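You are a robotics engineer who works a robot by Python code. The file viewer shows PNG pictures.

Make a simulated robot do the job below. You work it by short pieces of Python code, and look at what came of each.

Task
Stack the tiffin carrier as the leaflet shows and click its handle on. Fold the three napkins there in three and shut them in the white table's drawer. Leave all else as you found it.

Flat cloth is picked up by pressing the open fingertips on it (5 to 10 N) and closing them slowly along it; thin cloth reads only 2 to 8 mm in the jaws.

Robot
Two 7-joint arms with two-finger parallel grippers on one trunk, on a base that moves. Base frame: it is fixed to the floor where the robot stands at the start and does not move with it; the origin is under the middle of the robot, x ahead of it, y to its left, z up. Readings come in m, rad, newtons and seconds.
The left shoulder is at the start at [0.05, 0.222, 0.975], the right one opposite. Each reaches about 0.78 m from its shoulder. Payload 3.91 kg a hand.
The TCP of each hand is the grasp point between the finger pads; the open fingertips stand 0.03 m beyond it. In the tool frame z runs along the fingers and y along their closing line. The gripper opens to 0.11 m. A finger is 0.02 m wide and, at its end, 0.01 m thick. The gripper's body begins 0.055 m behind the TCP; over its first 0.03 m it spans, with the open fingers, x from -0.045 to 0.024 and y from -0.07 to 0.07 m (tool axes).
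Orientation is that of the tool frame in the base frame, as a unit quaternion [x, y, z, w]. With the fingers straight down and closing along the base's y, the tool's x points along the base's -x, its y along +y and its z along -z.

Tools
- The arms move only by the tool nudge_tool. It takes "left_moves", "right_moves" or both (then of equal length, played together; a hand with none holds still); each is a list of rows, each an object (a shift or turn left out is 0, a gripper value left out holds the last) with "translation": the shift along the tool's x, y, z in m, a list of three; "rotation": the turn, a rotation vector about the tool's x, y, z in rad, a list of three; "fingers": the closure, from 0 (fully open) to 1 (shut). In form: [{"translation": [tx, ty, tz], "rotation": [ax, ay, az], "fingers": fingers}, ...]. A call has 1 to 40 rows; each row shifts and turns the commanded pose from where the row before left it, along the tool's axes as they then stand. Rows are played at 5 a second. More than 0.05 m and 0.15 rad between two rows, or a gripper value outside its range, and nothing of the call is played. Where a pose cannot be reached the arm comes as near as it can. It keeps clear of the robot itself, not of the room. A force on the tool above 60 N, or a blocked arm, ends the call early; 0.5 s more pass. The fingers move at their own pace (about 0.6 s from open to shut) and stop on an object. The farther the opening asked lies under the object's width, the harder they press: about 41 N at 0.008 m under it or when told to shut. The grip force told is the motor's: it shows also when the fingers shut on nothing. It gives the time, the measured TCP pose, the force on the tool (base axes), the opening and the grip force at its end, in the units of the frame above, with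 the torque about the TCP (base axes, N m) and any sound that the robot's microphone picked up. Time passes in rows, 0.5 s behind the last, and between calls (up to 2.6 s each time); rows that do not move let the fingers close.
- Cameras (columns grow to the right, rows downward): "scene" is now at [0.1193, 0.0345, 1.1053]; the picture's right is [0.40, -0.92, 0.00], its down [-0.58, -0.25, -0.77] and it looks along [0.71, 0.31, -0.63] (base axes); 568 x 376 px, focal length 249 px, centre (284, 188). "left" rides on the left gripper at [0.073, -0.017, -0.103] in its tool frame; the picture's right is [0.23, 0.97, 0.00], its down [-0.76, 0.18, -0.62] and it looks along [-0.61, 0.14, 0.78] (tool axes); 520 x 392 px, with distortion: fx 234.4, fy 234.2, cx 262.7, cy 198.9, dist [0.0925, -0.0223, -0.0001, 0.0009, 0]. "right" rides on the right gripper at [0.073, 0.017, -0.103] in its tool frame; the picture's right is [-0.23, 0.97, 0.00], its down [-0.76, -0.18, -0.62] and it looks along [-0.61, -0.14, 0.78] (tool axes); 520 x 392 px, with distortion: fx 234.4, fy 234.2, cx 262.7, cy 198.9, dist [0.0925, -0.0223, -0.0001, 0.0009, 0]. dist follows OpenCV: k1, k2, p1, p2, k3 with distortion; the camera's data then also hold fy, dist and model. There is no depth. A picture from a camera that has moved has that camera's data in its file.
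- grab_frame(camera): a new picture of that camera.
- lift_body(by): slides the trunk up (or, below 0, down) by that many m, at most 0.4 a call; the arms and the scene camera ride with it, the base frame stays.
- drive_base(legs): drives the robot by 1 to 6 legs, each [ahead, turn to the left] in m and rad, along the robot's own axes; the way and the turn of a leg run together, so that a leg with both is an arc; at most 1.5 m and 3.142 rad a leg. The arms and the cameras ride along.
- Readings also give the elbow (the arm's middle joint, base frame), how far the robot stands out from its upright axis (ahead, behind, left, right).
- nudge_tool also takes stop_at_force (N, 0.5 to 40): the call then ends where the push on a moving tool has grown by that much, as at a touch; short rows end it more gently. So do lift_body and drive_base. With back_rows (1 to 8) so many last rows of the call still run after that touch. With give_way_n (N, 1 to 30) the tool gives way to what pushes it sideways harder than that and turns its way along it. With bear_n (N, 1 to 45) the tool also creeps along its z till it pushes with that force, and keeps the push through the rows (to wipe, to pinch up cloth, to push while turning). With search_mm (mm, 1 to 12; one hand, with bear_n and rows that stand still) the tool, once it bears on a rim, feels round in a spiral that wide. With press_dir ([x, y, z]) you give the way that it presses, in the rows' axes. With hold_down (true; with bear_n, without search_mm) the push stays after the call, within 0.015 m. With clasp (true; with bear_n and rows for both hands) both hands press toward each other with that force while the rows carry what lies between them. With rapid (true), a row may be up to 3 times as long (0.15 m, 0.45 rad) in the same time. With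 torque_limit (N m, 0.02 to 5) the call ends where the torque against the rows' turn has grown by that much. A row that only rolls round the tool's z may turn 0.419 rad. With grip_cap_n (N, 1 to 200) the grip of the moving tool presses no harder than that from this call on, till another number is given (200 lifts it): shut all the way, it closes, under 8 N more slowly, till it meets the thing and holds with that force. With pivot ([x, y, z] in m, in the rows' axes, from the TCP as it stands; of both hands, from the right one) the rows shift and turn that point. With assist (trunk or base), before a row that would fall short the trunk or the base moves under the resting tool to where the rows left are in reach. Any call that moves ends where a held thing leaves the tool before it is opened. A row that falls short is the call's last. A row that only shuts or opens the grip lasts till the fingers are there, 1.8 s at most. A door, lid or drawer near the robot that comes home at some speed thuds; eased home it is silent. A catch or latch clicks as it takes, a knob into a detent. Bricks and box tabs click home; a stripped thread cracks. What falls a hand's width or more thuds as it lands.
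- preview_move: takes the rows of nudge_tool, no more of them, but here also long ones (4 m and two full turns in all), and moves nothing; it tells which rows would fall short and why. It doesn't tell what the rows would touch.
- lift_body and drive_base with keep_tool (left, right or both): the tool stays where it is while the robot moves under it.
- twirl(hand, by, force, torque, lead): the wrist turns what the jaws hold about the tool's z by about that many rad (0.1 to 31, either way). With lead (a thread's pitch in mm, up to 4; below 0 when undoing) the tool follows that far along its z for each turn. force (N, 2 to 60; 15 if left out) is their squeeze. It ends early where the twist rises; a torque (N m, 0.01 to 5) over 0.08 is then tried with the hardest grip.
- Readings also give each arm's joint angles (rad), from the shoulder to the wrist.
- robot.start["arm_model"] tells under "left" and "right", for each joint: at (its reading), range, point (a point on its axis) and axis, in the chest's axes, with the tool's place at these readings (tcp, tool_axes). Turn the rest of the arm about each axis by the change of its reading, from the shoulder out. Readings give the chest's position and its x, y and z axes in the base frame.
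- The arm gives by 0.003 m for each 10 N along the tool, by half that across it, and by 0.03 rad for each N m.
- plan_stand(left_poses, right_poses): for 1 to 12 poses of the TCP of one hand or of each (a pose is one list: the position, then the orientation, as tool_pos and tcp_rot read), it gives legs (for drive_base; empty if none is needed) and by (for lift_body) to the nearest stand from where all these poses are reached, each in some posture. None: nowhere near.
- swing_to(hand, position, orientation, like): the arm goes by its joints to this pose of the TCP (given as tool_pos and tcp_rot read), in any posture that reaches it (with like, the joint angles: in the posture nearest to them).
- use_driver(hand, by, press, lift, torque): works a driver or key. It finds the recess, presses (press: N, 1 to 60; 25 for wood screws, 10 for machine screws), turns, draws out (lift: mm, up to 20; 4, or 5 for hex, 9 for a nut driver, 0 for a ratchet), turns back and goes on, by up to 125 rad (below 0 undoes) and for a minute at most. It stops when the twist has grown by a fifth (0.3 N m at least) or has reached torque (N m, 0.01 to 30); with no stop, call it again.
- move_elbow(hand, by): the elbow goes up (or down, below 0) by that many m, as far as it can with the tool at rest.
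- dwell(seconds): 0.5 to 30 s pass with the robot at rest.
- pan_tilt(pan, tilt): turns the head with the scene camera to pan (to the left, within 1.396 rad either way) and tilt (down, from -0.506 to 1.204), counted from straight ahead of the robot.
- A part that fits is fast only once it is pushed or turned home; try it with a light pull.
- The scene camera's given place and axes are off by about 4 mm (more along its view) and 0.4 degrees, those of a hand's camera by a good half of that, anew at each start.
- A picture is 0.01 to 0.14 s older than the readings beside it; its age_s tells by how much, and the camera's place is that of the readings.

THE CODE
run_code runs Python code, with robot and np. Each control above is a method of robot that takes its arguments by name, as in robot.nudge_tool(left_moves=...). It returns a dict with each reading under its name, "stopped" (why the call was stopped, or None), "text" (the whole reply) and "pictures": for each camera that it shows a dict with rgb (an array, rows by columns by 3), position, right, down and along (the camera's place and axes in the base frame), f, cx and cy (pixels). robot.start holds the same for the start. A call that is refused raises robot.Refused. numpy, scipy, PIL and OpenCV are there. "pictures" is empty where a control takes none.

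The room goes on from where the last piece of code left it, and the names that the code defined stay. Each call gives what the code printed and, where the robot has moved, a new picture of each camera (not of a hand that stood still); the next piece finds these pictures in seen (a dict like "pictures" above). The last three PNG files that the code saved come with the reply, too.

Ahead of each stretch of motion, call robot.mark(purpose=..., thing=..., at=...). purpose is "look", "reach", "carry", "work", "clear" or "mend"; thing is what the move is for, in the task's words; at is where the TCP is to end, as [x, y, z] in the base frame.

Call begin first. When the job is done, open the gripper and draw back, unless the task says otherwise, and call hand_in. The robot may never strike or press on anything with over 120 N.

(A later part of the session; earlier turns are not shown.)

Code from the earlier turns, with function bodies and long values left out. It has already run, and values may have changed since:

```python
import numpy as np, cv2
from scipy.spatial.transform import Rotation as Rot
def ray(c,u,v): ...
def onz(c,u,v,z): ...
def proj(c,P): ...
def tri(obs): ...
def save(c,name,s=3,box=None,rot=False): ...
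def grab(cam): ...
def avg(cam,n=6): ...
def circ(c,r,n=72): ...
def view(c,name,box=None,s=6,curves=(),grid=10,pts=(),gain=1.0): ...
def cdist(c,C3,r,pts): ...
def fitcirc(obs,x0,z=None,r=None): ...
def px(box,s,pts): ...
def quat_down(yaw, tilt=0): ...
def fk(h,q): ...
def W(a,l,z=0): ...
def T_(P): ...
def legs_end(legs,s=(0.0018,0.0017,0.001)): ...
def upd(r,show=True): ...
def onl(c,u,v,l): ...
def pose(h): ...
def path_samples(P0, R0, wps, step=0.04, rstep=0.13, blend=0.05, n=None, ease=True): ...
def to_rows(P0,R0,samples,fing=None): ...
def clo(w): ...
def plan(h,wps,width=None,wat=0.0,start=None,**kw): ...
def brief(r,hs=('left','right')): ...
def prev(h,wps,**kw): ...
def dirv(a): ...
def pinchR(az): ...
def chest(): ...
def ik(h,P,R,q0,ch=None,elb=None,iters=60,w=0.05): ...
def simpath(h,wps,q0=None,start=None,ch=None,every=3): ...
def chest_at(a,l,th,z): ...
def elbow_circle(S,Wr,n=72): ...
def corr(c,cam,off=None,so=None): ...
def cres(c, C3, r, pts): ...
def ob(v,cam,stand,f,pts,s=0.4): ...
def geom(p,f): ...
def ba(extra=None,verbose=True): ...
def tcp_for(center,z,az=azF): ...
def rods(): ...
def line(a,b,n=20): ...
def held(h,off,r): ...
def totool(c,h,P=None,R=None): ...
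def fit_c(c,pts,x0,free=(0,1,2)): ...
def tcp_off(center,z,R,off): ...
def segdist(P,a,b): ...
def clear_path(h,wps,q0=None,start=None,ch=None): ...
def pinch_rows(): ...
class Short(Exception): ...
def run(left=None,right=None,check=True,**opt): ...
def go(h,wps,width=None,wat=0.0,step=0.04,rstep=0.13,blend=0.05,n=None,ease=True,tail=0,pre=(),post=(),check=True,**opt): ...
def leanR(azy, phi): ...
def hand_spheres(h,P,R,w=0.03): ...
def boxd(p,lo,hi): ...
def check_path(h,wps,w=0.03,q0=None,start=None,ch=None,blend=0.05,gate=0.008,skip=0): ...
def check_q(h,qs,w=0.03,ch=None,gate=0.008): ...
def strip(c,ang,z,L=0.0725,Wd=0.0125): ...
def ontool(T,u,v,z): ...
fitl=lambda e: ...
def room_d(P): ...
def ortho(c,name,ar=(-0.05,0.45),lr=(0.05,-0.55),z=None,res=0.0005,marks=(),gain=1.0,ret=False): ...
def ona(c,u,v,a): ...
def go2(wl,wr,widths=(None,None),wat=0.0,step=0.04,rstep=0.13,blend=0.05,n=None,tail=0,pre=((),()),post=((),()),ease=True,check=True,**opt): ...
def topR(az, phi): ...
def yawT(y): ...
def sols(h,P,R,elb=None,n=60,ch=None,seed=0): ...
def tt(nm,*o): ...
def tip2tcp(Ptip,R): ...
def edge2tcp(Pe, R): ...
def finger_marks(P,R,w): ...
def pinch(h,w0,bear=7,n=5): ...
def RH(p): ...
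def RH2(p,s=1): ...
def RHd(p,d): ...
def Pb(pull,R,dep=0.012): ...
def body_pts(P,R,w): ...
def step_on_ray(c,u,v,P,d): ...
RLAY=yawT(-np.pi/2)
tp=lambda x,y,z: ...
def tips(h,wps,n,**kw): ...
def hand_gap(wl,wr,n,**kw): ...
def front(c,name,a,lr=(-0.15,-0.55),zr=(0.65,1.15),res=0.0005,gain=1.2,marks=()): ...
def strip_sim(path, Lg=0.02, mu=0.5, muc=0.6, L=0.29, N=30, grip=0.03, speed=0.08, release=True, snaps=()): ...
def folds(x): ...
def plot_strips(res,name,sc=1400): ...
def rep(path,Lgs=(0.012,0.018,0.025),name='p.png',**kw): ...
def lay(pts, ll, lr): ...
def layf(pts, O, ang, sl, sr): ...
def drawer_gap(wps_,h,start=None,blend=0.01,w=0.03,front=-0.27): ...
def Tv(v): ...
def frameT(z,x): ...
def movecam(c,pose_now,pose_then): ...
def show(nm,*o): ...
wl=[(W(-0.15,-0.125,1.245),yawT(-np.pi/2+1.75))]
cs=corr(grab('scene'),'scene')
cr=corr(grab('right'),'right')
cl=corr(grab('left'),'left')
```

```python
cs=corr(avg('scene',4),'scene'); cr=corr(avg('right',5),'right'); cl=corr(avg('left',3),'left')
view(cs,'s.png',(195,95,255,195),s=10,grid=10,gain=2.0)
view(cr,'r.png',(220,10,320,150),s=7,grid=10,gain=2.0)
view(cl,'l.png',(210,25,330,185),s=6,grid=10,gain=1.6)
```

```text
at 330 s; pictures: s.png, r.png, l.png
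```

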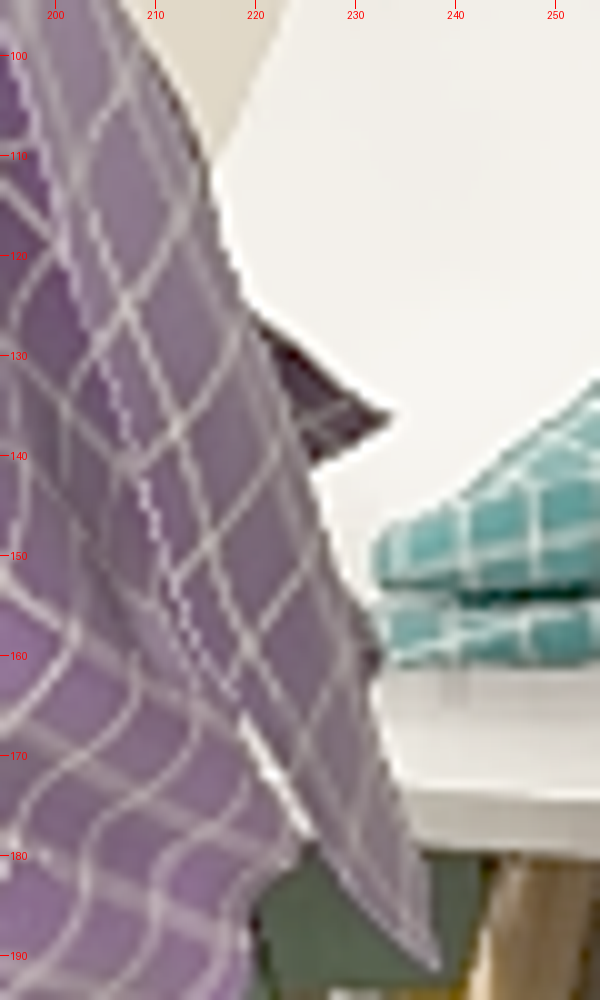

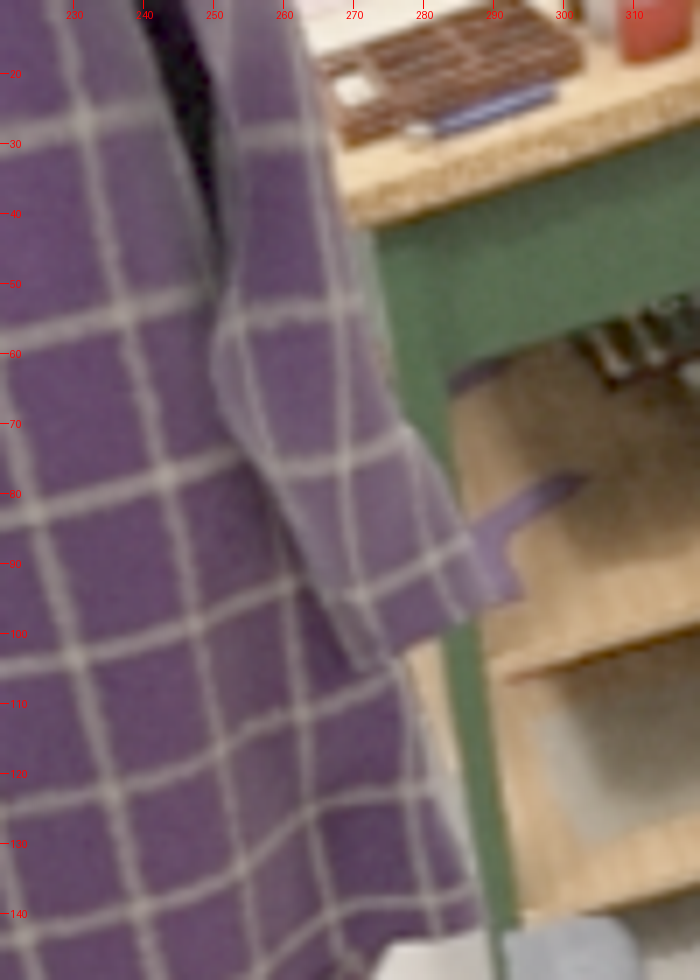

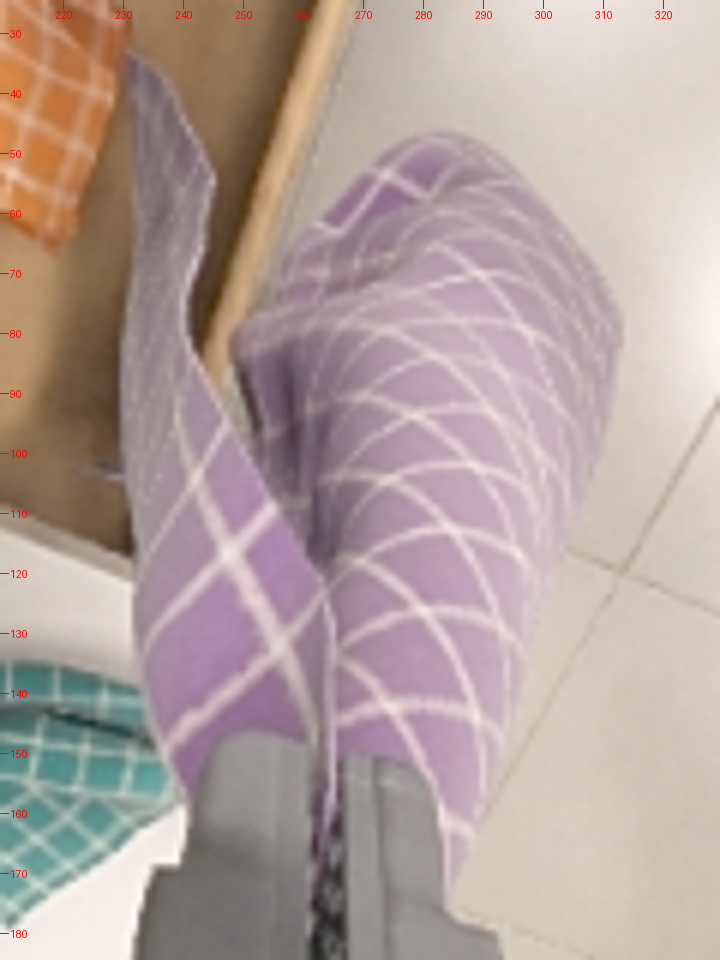

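```python
tt('C1',(cs,233.5,136),(cr,271,105),(cl,223,102.5))
tt('g11',(cs,225,136.5),(cr,271,95))
tt('edge1',(cs,229.5,134),(cr,267.5,95))
tt('C3',(cs,238.5,191.5),(cl,230.5,32.5))
S=[(207,125),(212,137.5),(215.5,149),(219.5,159),(224,171),(213,116),(218.5,127),(222.5,138.5),(226,150),(228.5,160),(207.5,103),(232.5,160)]
Rr=[(231,27),(237.5,53),(243,77.5),(247,99),(251,117),(254,134),(225,83),(230,103.5),(235.5,122.5),(239.5,139),(261,93),(262,111),(264,125),(278,122.5),(280,138.5)]
for s_ in S:
    for r_ in Rr:
        X,e=tri([(cs,*s_),(cr,*r_)])
        if np.abs(np.concatenate(e)).max()<1.5 and -0.175<T_(X)[1]<-0.13: print(s_,r_,T_(X).round(3), 'l',proj(cl,X)[0].round(0))
```

```text
C1 [-0.1023 -0.1685  0.996 ] [[0.6, 0.9], [1.7, -2.5], [0.5, -1.1]]
g11 [-0.1023 -0.1532  0.9967] [[-0.2, -0.6], [-0.3, 0.9]]
edge1 [-0.1054 -0.1631  1.0033] [[0.1, 0.4], [0.2, -0.7]]
C3 [-0.1751 -0.1857  0.9459] [[0.8, -0.3], [0.9, -0.2]]
(215.5, 149) (262, 111) [-0.115 -0.137  0.976] l [248.  98.]
(219.5, 159) (264, 125) [-0.117 -0.14   0.958] l [247.  92.]
(224, 171) (239.5, 139) [-0.149 -0.157  0.96 ] l [244.  65.]
(222.5, 138.5) (225, 83) [-0.143 -0.166  1.026] l [232.  77.]
(222.5, 138.5) (261, 93) [-0.112 -0.152  1.001] l [236. 101.]
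(226, 150) (230, 103.5) [-0.145 -0.168  1.007] l [233.  71.]
(226, 150) (278, 122.5) [-0.1   -0.148  0.962] l [238. 102.]
(228.5, 160) (235.5, 122.5) [-0.146 -0.168  0.986] l [234.  67.]
(228.5, 160) (280, 138.5) [-0.101 -0.149  0.94 ] l [239.  96.]
(232.5, 160) (254, 134) [-0.129 -0.168  0.968] l [232.  77.]
(232.5, 160) (235.5, 122.5) [-0.146 -0.174  0.988] l [230.  65.]
(232.5, 160) (280, 138.5) [-0.102 -0.157  0.943] l [235.  94.]
at 330 s; pictures: none, as the robot has not moved
```

```python
RG=frameT([0.22,0.80,-0.53],[-0.2,0.68,0.68]); C=W(-0.1023,-0.1685,0.996)
tipG=C+RG.apply([0.013,0.004,0.022]); Pg=tip2tcp(tipG,RG); pre=Pg-0.032*RG.apply([0,0,1])
wr=[(pre-0.03*RG.apply([0,0,1]),RG),(pre,RG)]
check_path('right',wr,w=0.03,blend=0.02)
print(min(np.linalg.norm(c1-c2)-r1-r2 for c1,r1 in hand_spheres('right',Pg,RG) for c2,r2 in hand_spheres('left',*pose('left'))))
robot.mark(purpose='reach',thing='purple napkin',at=Pg.round(3).tolist())
r=go('right',wr,width=0.02,step=0.025,blend=0.02,tail=1)
cs=corr(avg('scene',3),'scene'); cr=corr(avg('right',3),'right'); cl=corr(avg('left',3),'left')
view(cs,'s.png',(195,85,285,185),s=9,grid=10,gain=2.0)
view(cr,'r.png',(200,70,340,230),s=6,grid=10,gain=2.0)
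view(cl,'l.png',(150,40,290,150),s=7,grid=10,gain=1.6)
```

```text
{'rail': (0.092, 'elbow', 3), 'rail_any': (0.042, 'elbow', 0)} n 9 ikerr 0.0 q [ 1.5   0.5  -1.56  1.94 -1.86  0.58 -0.13] elbow [-0.209 -0.631  1.133]
0.06412881689841077
t 332.3 stopped: None
  right pos [0.3693 0.2893 1.0285] T [-0.112 -0.193  1.028] z-axis [-0.003  0.843 -0.537] yaw -1.345 F [0.3, 0.0, -2.3] M [0.19, 0.03, 0.11] w 0.0203 g 0.0 
     elbowT [-0.209 -0.631  1.131] q [1.492, 0.496, -1.555, 1.943, -1.859, 0.588, -0.141]
  >> right joints allow a turn about the tool's z of: [3.84, -4.189] | stops so far: 1
at 332 s; pictures: scene, right, s.png, r.png, l.png
```

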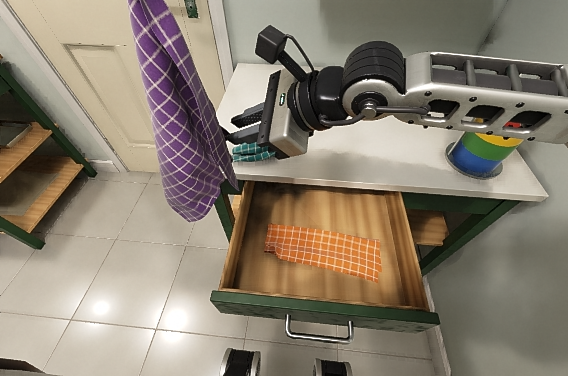

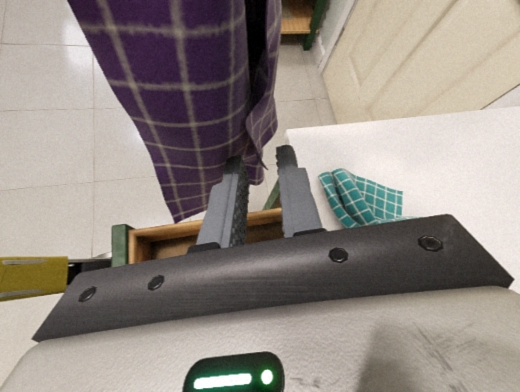

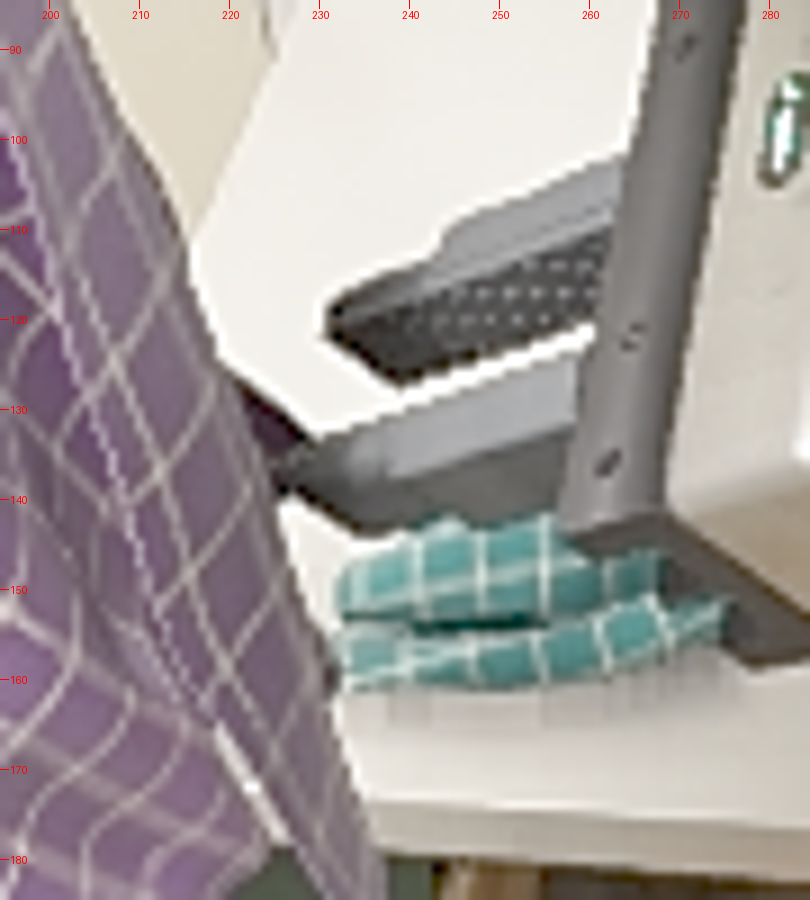

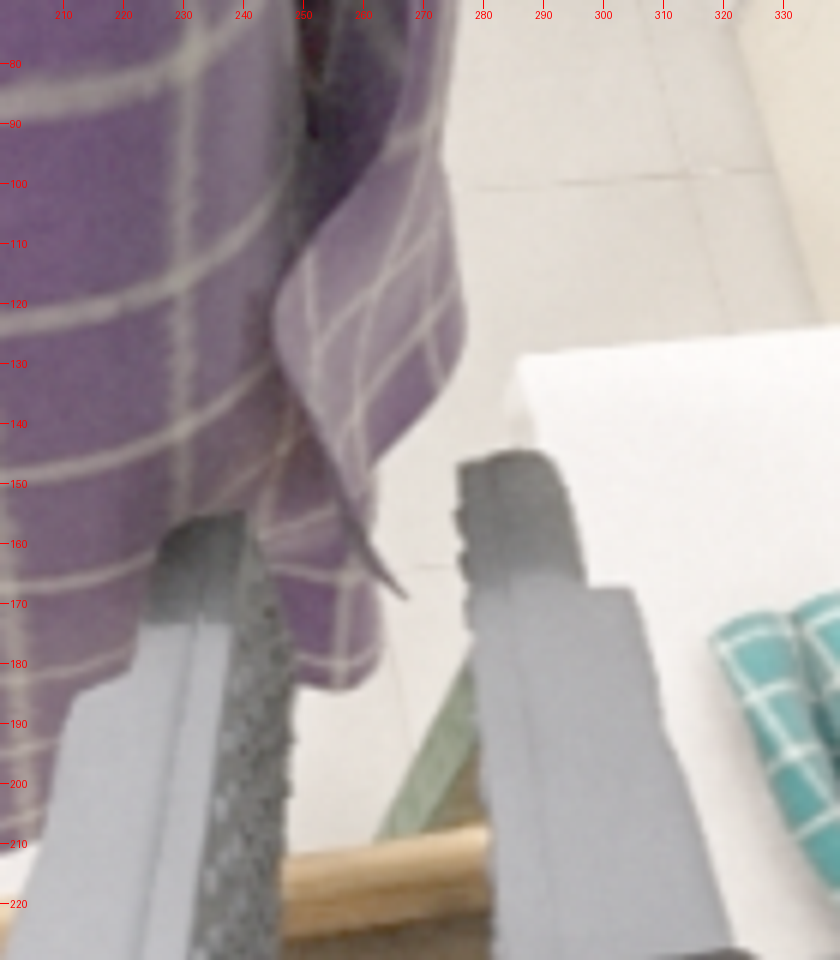

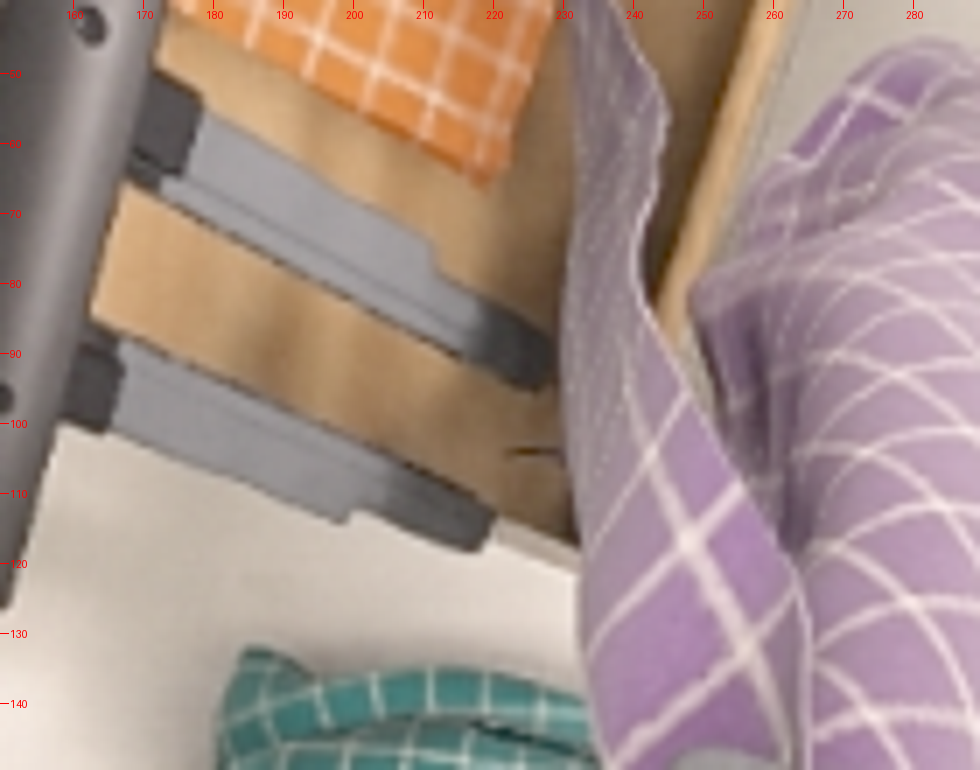

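```python
P,R=pose('right')
X=W(*tt('C1',(cr,267.5,169),(cl,222,104))); c=R.inv().apply(X-P); print(c.round(4))
d=np.array([c[0]+0.012,0.002,c[2]+0.023-0.03]); print(d)
assert np.abs(d[:2]).max()<0.008
r=go('right',[(P+R.apply(d),RG)],step=0.011,tail=1)
cs=corr(avg('scene',2),'scene'); cr=corr(avg('right',3),'right'); cl=corr(avg('left',2),'left')
view(cr,'r.png',(200,70,340,230),s=6,grid=10,gain=2.0)
view(cl,'l.png',(170,40,310,150),s=7,grid=10,gain=1.6)
view(cs,'s.png',(185,85,275,185),s=9,grid=10,gain=2.0)
```

```text
C1 [-0.1    -0.1694  1.0016] [[-0.1, 0.1], [-0.0, 0.1]]
[-0.0102  0.0018  0.0364]
[0.00183205 0.002      0.02940573]
t 333.6 stopped: None
  right pos [0.371  0.3148 1.0148] T [-0.104 -0.169  1.015] z-axis [ 0.006  0.842 -0.539] yaw -1.355 F [-0.6, -0.9, -3.2] M [0.6, -0.05, 0.05] w 0.0203 g 0.0 
     elbowT [-0.2   -0.607  1.125] q [1.473, 0.408, -1.58, 1.861, -1.918, 0.567, -0.103]
  >> right joints allow a turn about the tool's z of: [3.84, -4.189] | stops so far: 1
at 334 s; pictures: scene, right, r.png, l.png, s.png
```

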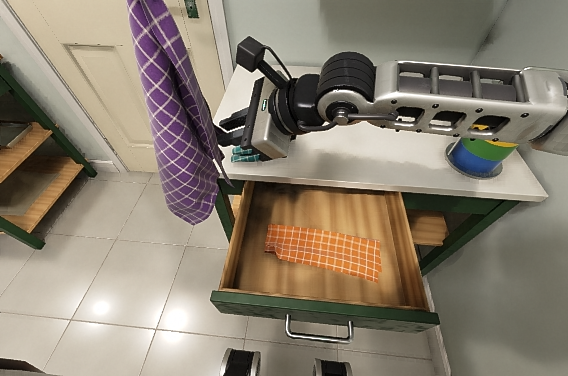

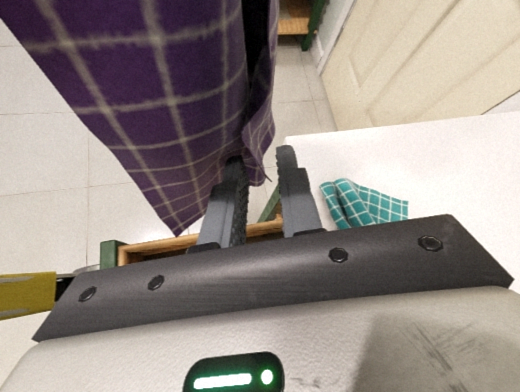

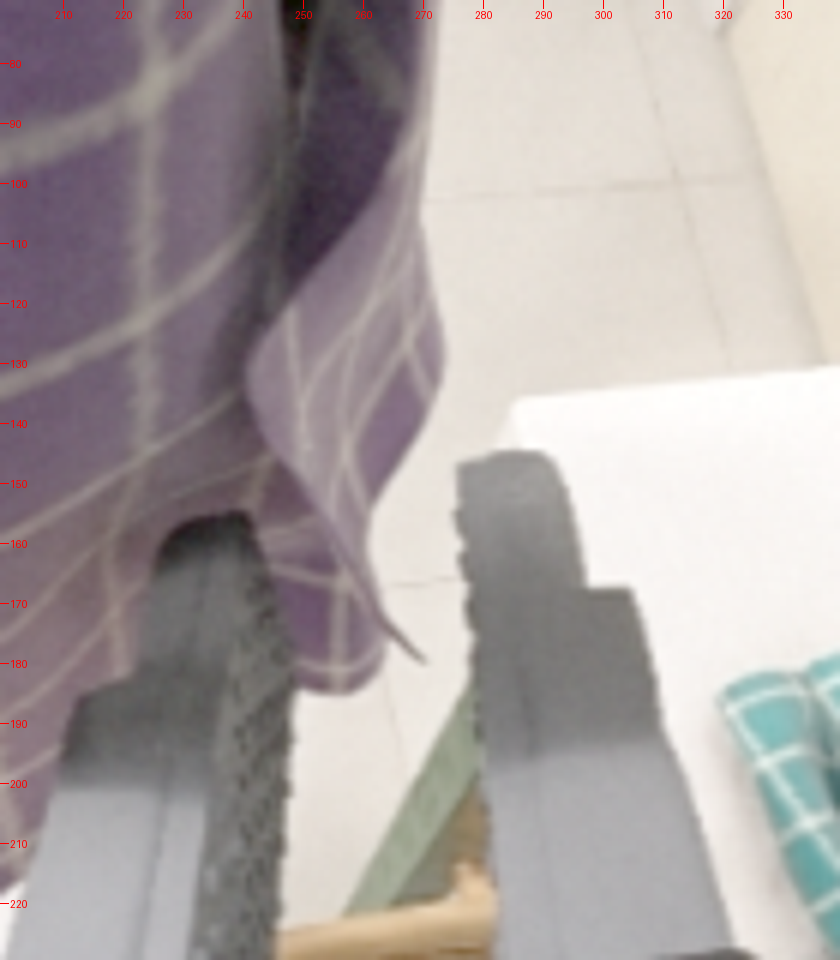

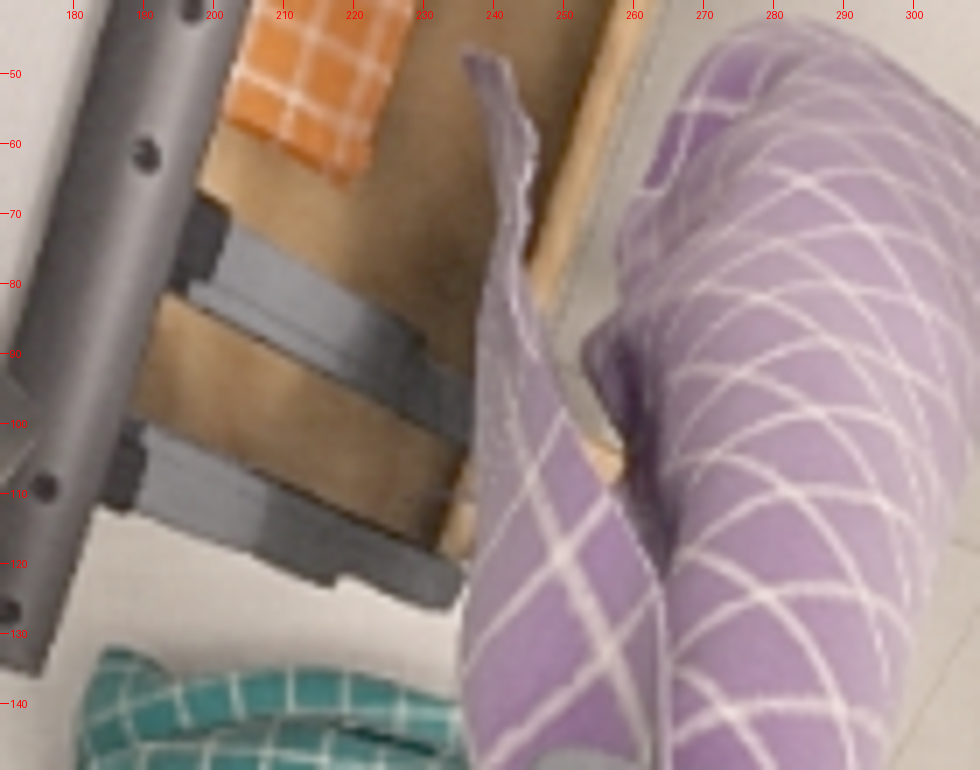

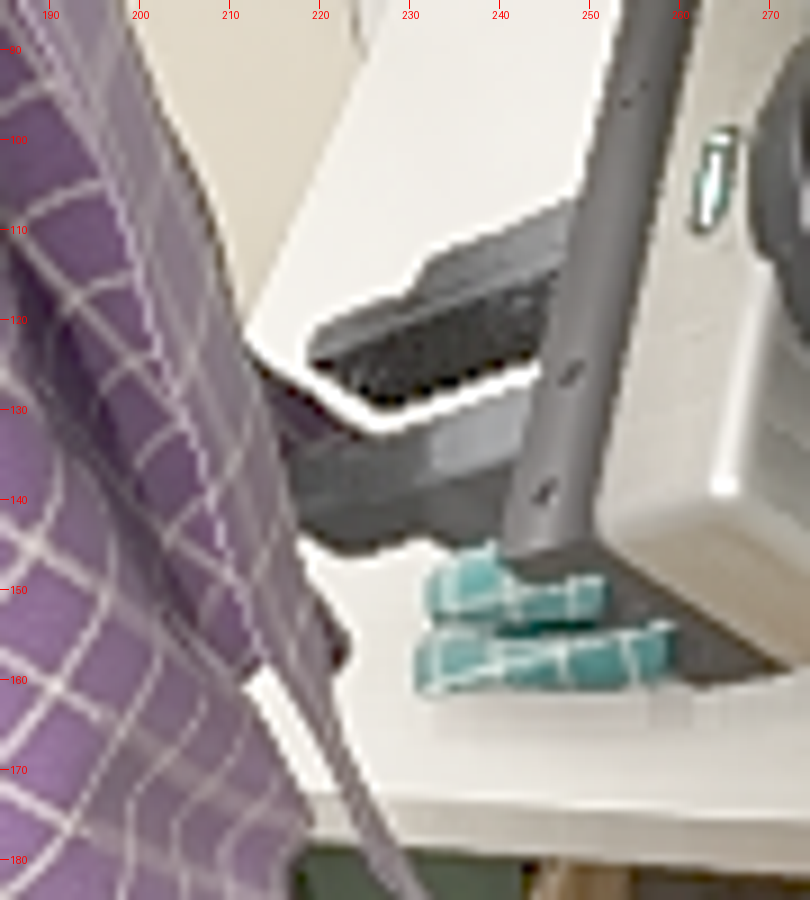

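```python
P,R=pose('right')
for s_ in [(225,133),(227,134.5),(229,136)]:
    X=W(*tt('C1',(cr,270.3,180),(cs,*s_))); print('   tool',R.inv().apply(X-P).round(4))
X=W(*tt('edge',(cr,258,162),(cs,218,127))); print('   tool',R.inv().apply(X-P).round(4))
X=W(*tt('edge',(cr,247,146),(cs,213,124))); print('   tool',R.inv().apply(X-P).round(4))
```

```text
C1 [-0.0925 -0.1532  0.9943] [[-0.8, -3.9], [1.6, 0.4]]
   tool [-0.0095  0.0033  0.0264]
C1 [-0.0917 -0.1539  0.9911] [[-0.2, -1.1], [0.4, 0.1]]
   tool [-0.0126  0.0031  0.0277]
C1 [-0.0909 -0.1547  0.988 ] [[0.3, 1.7], [-0.7, -0.2]]
   tool [-0.0156  0.0028  0.0289]
edge [-0.1021 -0.1481  1.0132] [[-0.8, -5.5], [1.9, 0.7]]
   tool [0.0105 0.0002 0.0181]
edge [-0.1083 -0.1435  1.0233] [[-0.5, -5.3], [1.7, 0.8]]
   tool [ 0.0225 -0.0026  0.015 ]
at 334 s; pictures: none, as the robot has not moved
```

```python
P,R=pose('right')
R2=R*Rot.from_rotvec([-0.3,0.28,0])
tip2=P+R.apply([-0.005,0.009,0.03+0.009])
wr=[(tip2tcp(tip2,R2),R2)]
check_path('right',wr,w=0.02)
r=go('right',wr,n=5,tail=2)
cs=corr(avg('scene',2),'scene'); cr=corr(avg('right',3),'right'); cl=corr(avg('left',2),'left')
view(cr,'r.png',(200,70,340,230),s=6,grid=10,gain=2.0)
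view(cl,'l.png',(170,40,310,150),s=7,grid=10,gain=1.6)
view(cs,'s.png',(185,85,275,185),s=9,grid=10,gain=2.0)
```

```text
{} n 6 ikerr 0.0 q [ 0.98  0.43 -1.33  1.93 -2.74  0.42  0.2 ] elbow [-0.246 -0.615  1.001]
t 336.1 stopped: None
  right pos [0.3766 0.3179 0.9985] T [-0.098 -0.167  0.998] z-axis [ 0.173  0.968 -0.184] yaw -1.657 F [1.5, -1.6, -3.1] M [0.42, 0.04, 0.35] w 0.0203 g 0.0 
     elbowT [-0.25  -0.613  0.993] q [0.946, 0.426, -1.295, 1.927, -2.707, 0.436, 0.145]
  >> right joints allow a turn about the tool's z of: [2.618, -3.316] | stops so far: 1
at 336 s; pictures: scene, right, r.png, l.png, s.png
```

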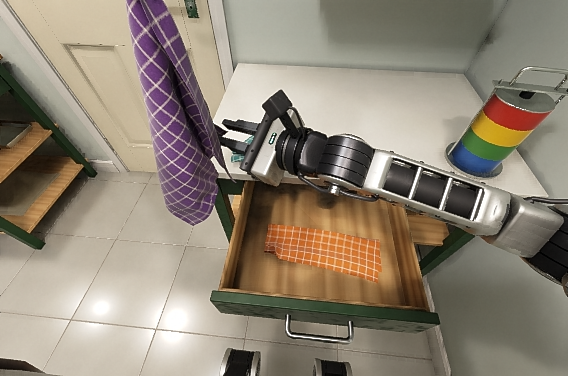

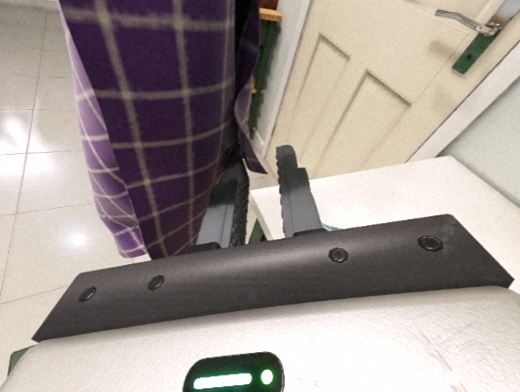

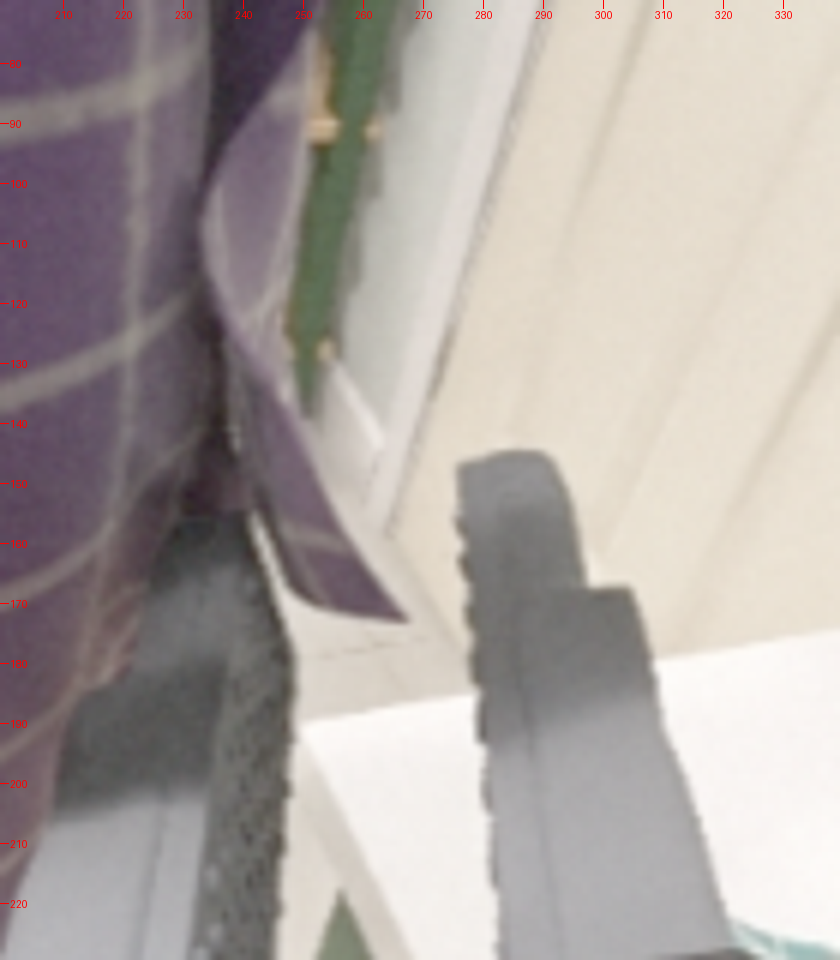

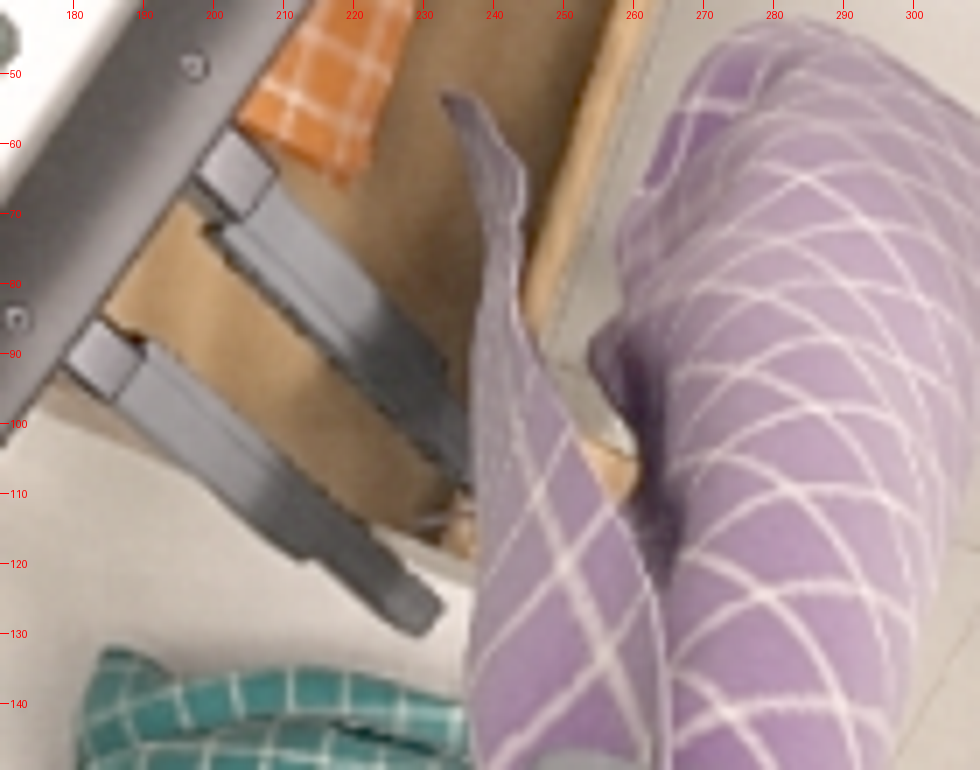

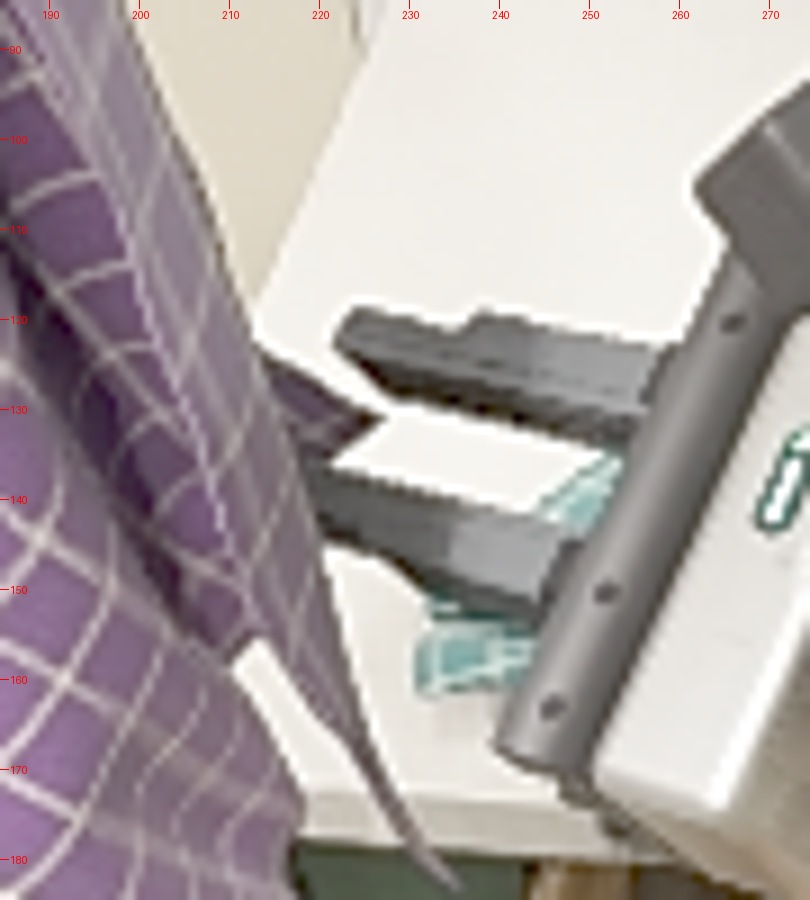

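```python
P,R=pose('right')
for nm,o in [('C1',[(cr,267.5,173),(cs,227.5,131),(cl,229.5,114)]),('e1 line',[(cr,257,160.5),(cs,222.5,129)]),('g11',[(cr,250,159),(cs,219,132)]),('e2 line',[(cr,253.5,171),(cs,222.5,135)])]:
    X=W(*tt(nm,*o)); print('   tool',R.inv().apply(X-P).round(4))
```

```text
C1 [-0.089  -0.155   0.9971] [[-1.5, 0.7], [0.3, -0.4], [0.2, 0.3]]
   tool [0.0001 0.0028 0.0149]
e1 line [-0.0933 -0.1484  1.0028] [[0.3, -0.8], [0.2, 0.3]]
   tool [ 0.0088 -0.0003  0.0179]
g11 [-0.094  -0.1413  0.9971] [[0.0, -0.0], [0.0, 0.0]]
   tool [ 0.0064 -0.0056  0.0249]
e2 line [-0.0917 -0.145   0.9896] [[-0.2, 0.6], [-0.1, -0.2]]
   tool [-0.0022 -0.0058  0.024 ]
at 336 s; pictures: none, as the robot has not moved
```

```python
r=run(right=[{'translation':[0.004,-0.003,0.002],'fingers':clo(0.012)},{'fingers':1.0},{}])
wl=[(W(-0.10,-0.228,1.12),RLAY)]; wr=[(W(-0.12,-0.30,1.04),topR(1.5,0.9)),(W(-0.10,-0.468,1.12),RLAY)]
check_path('right',wr,w=0.003); simpath('left',wl,every=100)
n=20
print(robot.preview_move(left_moves=plan('left',wl,n=n),right_moves=plan('right',wr,n=n))['text'])
print(np.linalg.norm(tips('left',wl,n)-tips('right',wr,n),axis=1).round(3)); print(hand_gap(wl,wr,n).round(3))
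cr=corr(avg('right',2),'right'); view(cr,'r.png',(200,70,340,230),s=6,grid=10,gain=2.0)
```

```text
t 337.8 stopped: None
  right pos [0.3724 0.3213 1.0008] T [-0.101 -0.163  1.001] z-axis [ 0.171  0.968 -0.185] yaw -1.656 F [0.3, -1.6, -4.4] M [0.67, 0.03, 0.2] w 0.0016 g 41.0 
     elbowT [-0.252 -0.607  0.987] q [0.918, 0.405, -1.265, 1.932, -2.691, 0.466, 0.103]
  >> right joints allow a turn about the tool's z of: [2.443, -3.316] | stops so far: 1
{'rail': (0.074, 'elbow', 9), 'rail_any': (0.064, 'elbow', 9)} n 18 ikerr 0.0 q [ 1.98  0.75 -1.6   1.72 -1.23  1.78 -0.57] elbow [-0.266 -0.695  1.245]
[-0.149 -0.129  1.241] elb [-0.341  0.08   1.373] [ 2.61  0.56 -2.06  1.6   2.41 -1.72  1.  ] 0.0
[-0.1   -0.228  1.12 ] elb [-0.239  0.025  1.303] [ 2.15  0.36 -1.81  1.57  2.1  -1.56 -0.44] 0.0
every row is in reach
[0.223 0.214 0.205 0.197 0.19  0.185 0.181 0.178 0.176 0.175 0.176 0.178
 0.182 0.187 0.194 0.203 0.212 0.222 0.234 0.24 ]
[0.12  0.114 0.111 0.11  0.109 0.099 0.093 0.089 0.084 0.077 0.073 0.072
 0.073 0.076 0.08  0.08  0.081 0.081 0.08  0.079]
at 338 s; pictures: scene, right, r.png
```

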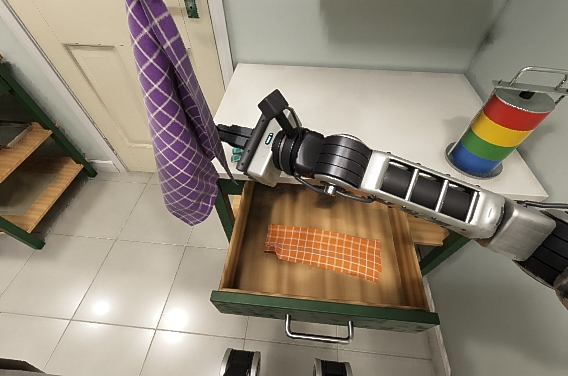

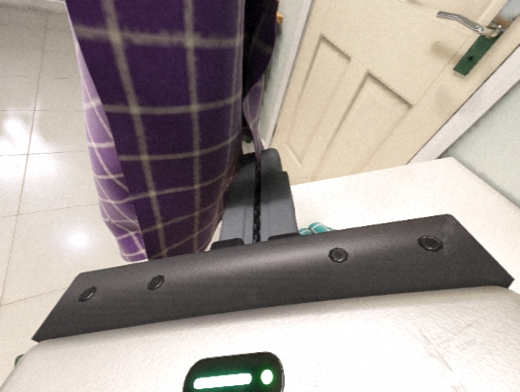

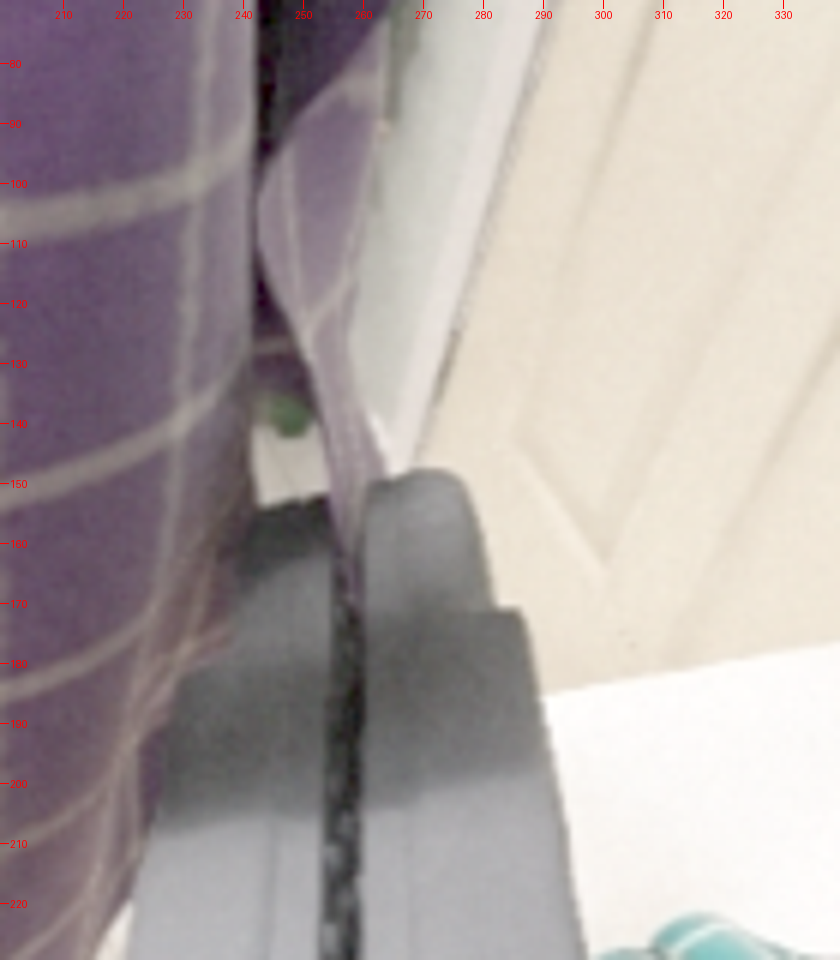

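```python
robot.mark(purpose='work',thing='purple napkin',at=wr[-1][0].round(3).tolist())
wl=[(W(-0.10,-0.226,1.12),RLAY)]; wr=[(W(-0.12,-0.30,1.04),topR(1.5,0.9)),(W(-0.10,-0.476,1.12),RLAY)]
r=go2(wl,wr,n=20,tail=3)
cs=corr(grab('scene'),'scene')
front(cs,'f.png',-0.10,zr=(0.75,1.17),res=0.0004,gain=1.6)
```

```text
t 342.9 stopped: None
  left pos [0.3891 0.2609 1.1188] T [-0.101 -0.226  1.119] z-axis [-0.006 -0.001 -1.   ] yaw -1.3 F [-1.9, 1.2, 1.3] M [-0.14, -0.31, 0.11] w 0.0016 g 41.7 
     elbowT [-0.239  0.027  1.303] q [2.147, 0.37, -1.819, 1.569, 2.107, -1.56, -0.442]
  right pos [0.4546 0.0197 1.1209] T [-0.1   -0.476  1.121] z-axis [-0.005 -0.004 -1.   ] yaw -1.31 F [-1.1, -0.6, -0.6] M [0.22, -0.05, 0.05] w 0.0016 g 41.3 
     elbowT [-0.265 -0.699  1.232] q [1.925, 0.763, -1.515, 1.716, -1.262, 1.831, -0.565]
  >> left joints allow a turn about the tool's z of: [2.618, -3.84] | right joints allow a turn about the tool's z of: [3.665, -2.443] | stops so far: 1
at 343 s; pictures: scene, right, left, f.png
```

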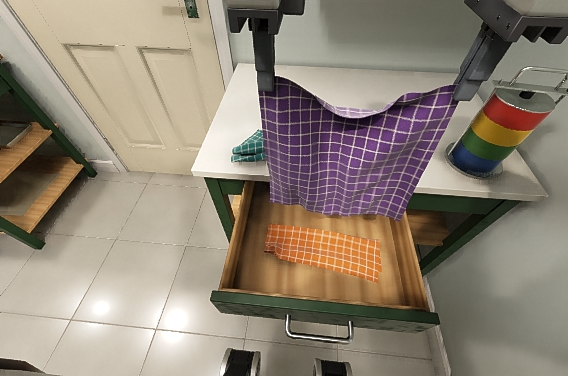

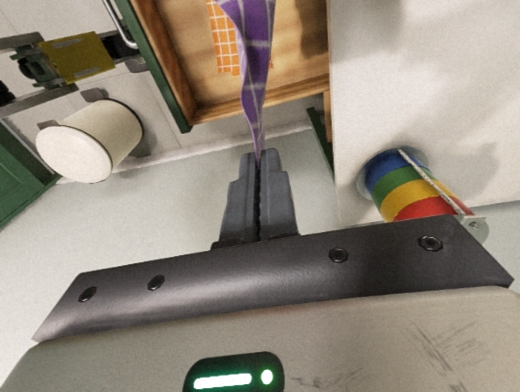

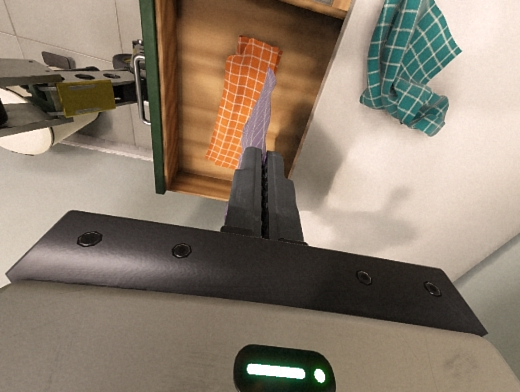

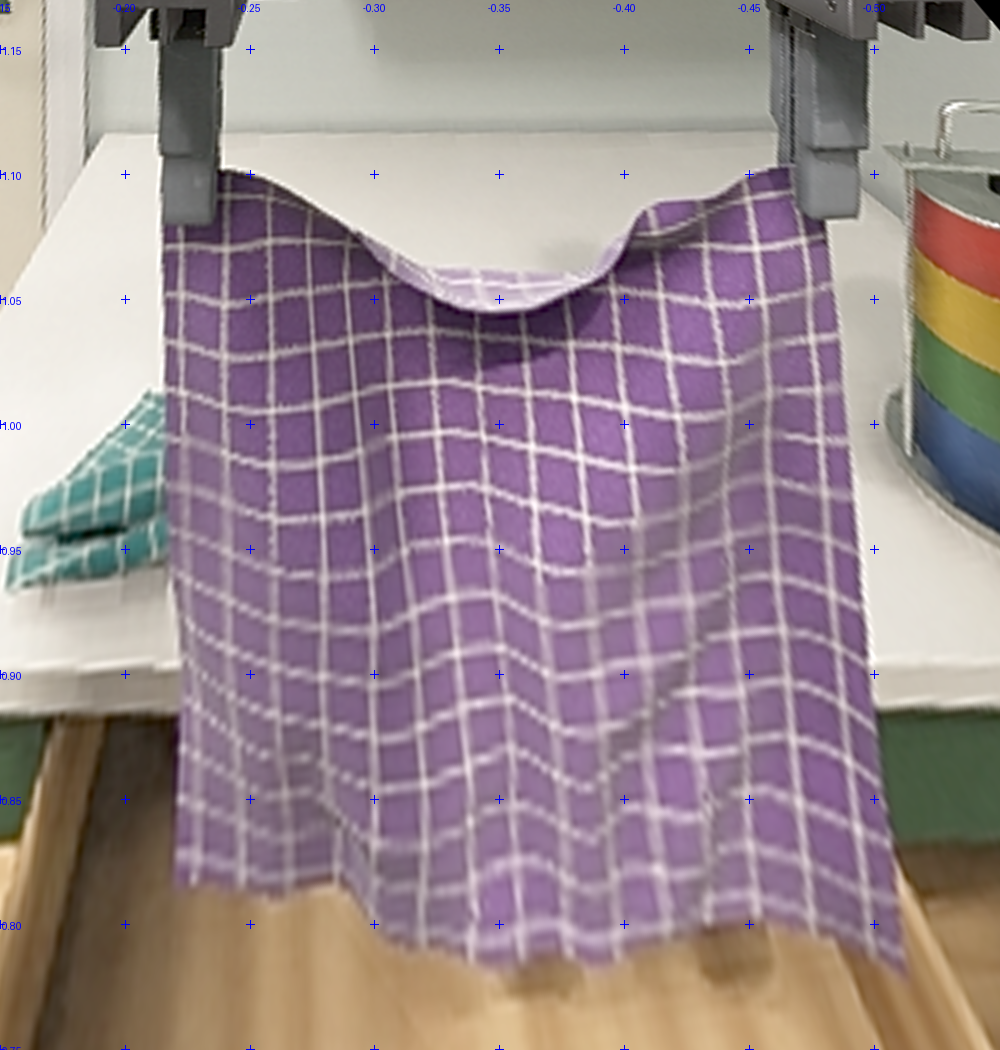

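```python
ZF=0.660; Lf=0.275; w=0.0967; O=(-0.068,-0.202); ang=-0.065; sl,sr=0.010,0.280
wl,wr=layf([(0.012,Lf+0.10,0),(0.022,Lf+0.014,0)],O,ang,sl,sr)
print([T_(p).round(3) for p,_ in wl+wr])
check_path('right',wr,w=0.003)
robot.mark(purpose='carry',thing='purple napkin',at=wr[-1][0].round(3).tolist())
r=go2(wl,wr,step=0.018,tail=3)
cs=corr(grab('scene'),'scene'); cl=corr(grab('left'),'left')
front(cs,'f.png',-0.055,zr=(0.6,1.02),res=0.0004,gain=1.6)
```

```text
[array([-0.057, -0.213,  1.065]), array([-0.047, -0.213,  0.979]), array([-0.074, -0.482,  1.065]), array([-0.064, -0.483,  0.979])]
{'rail': (0.083, 'elbow', 6), 'rail_any': (0.073, 'elbow', 5)} n 9 ikerr 0.0 q [ 1.67  0.77 -1.65  1.7  -1.5   1.55 -0.58] elbow [-0.253 -0.701  1.174]
t 345.7 stopped: None
  left pos [0.4388 0.2873 0.979 ] T [-0.046 -0.213  0.979] z-axis [ 0.001  0.004 -1.   ] yaw -1.371 F [-1.6, -0.2, 1.2] M [0.0, -0.16, -0.09] w 0.0016 g 41.0 
     elbowT [-0.205  0.018  1.232] q [1.88, 0.339, -1.958, 1.477, 1.894, -1.332, -0.597]
  right pos [0.4925 0.0223 0.9788] T [-0.063 -0.483  0.979] z-axis [ 0.004 -0.001 -1.   ] yaw -1.367 F [-0.8, -0.6, -0.1] M [0.26, 0.08, 0.09] w 0.0016 g 41.7 
     elbowT [-0.253 -0.701  1.174] q [1.674, 0.771, -1.656, 1.698, -1.503, 1.548, -0.585]
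  >> left joints allow a turn about the tool's z of: [2.443, -3.84] | right joints allow a turn about the tool's z of: [3.491, -2.269] | stops so far: 1
at 346 s; pictures: scene, right, left, f.png
```

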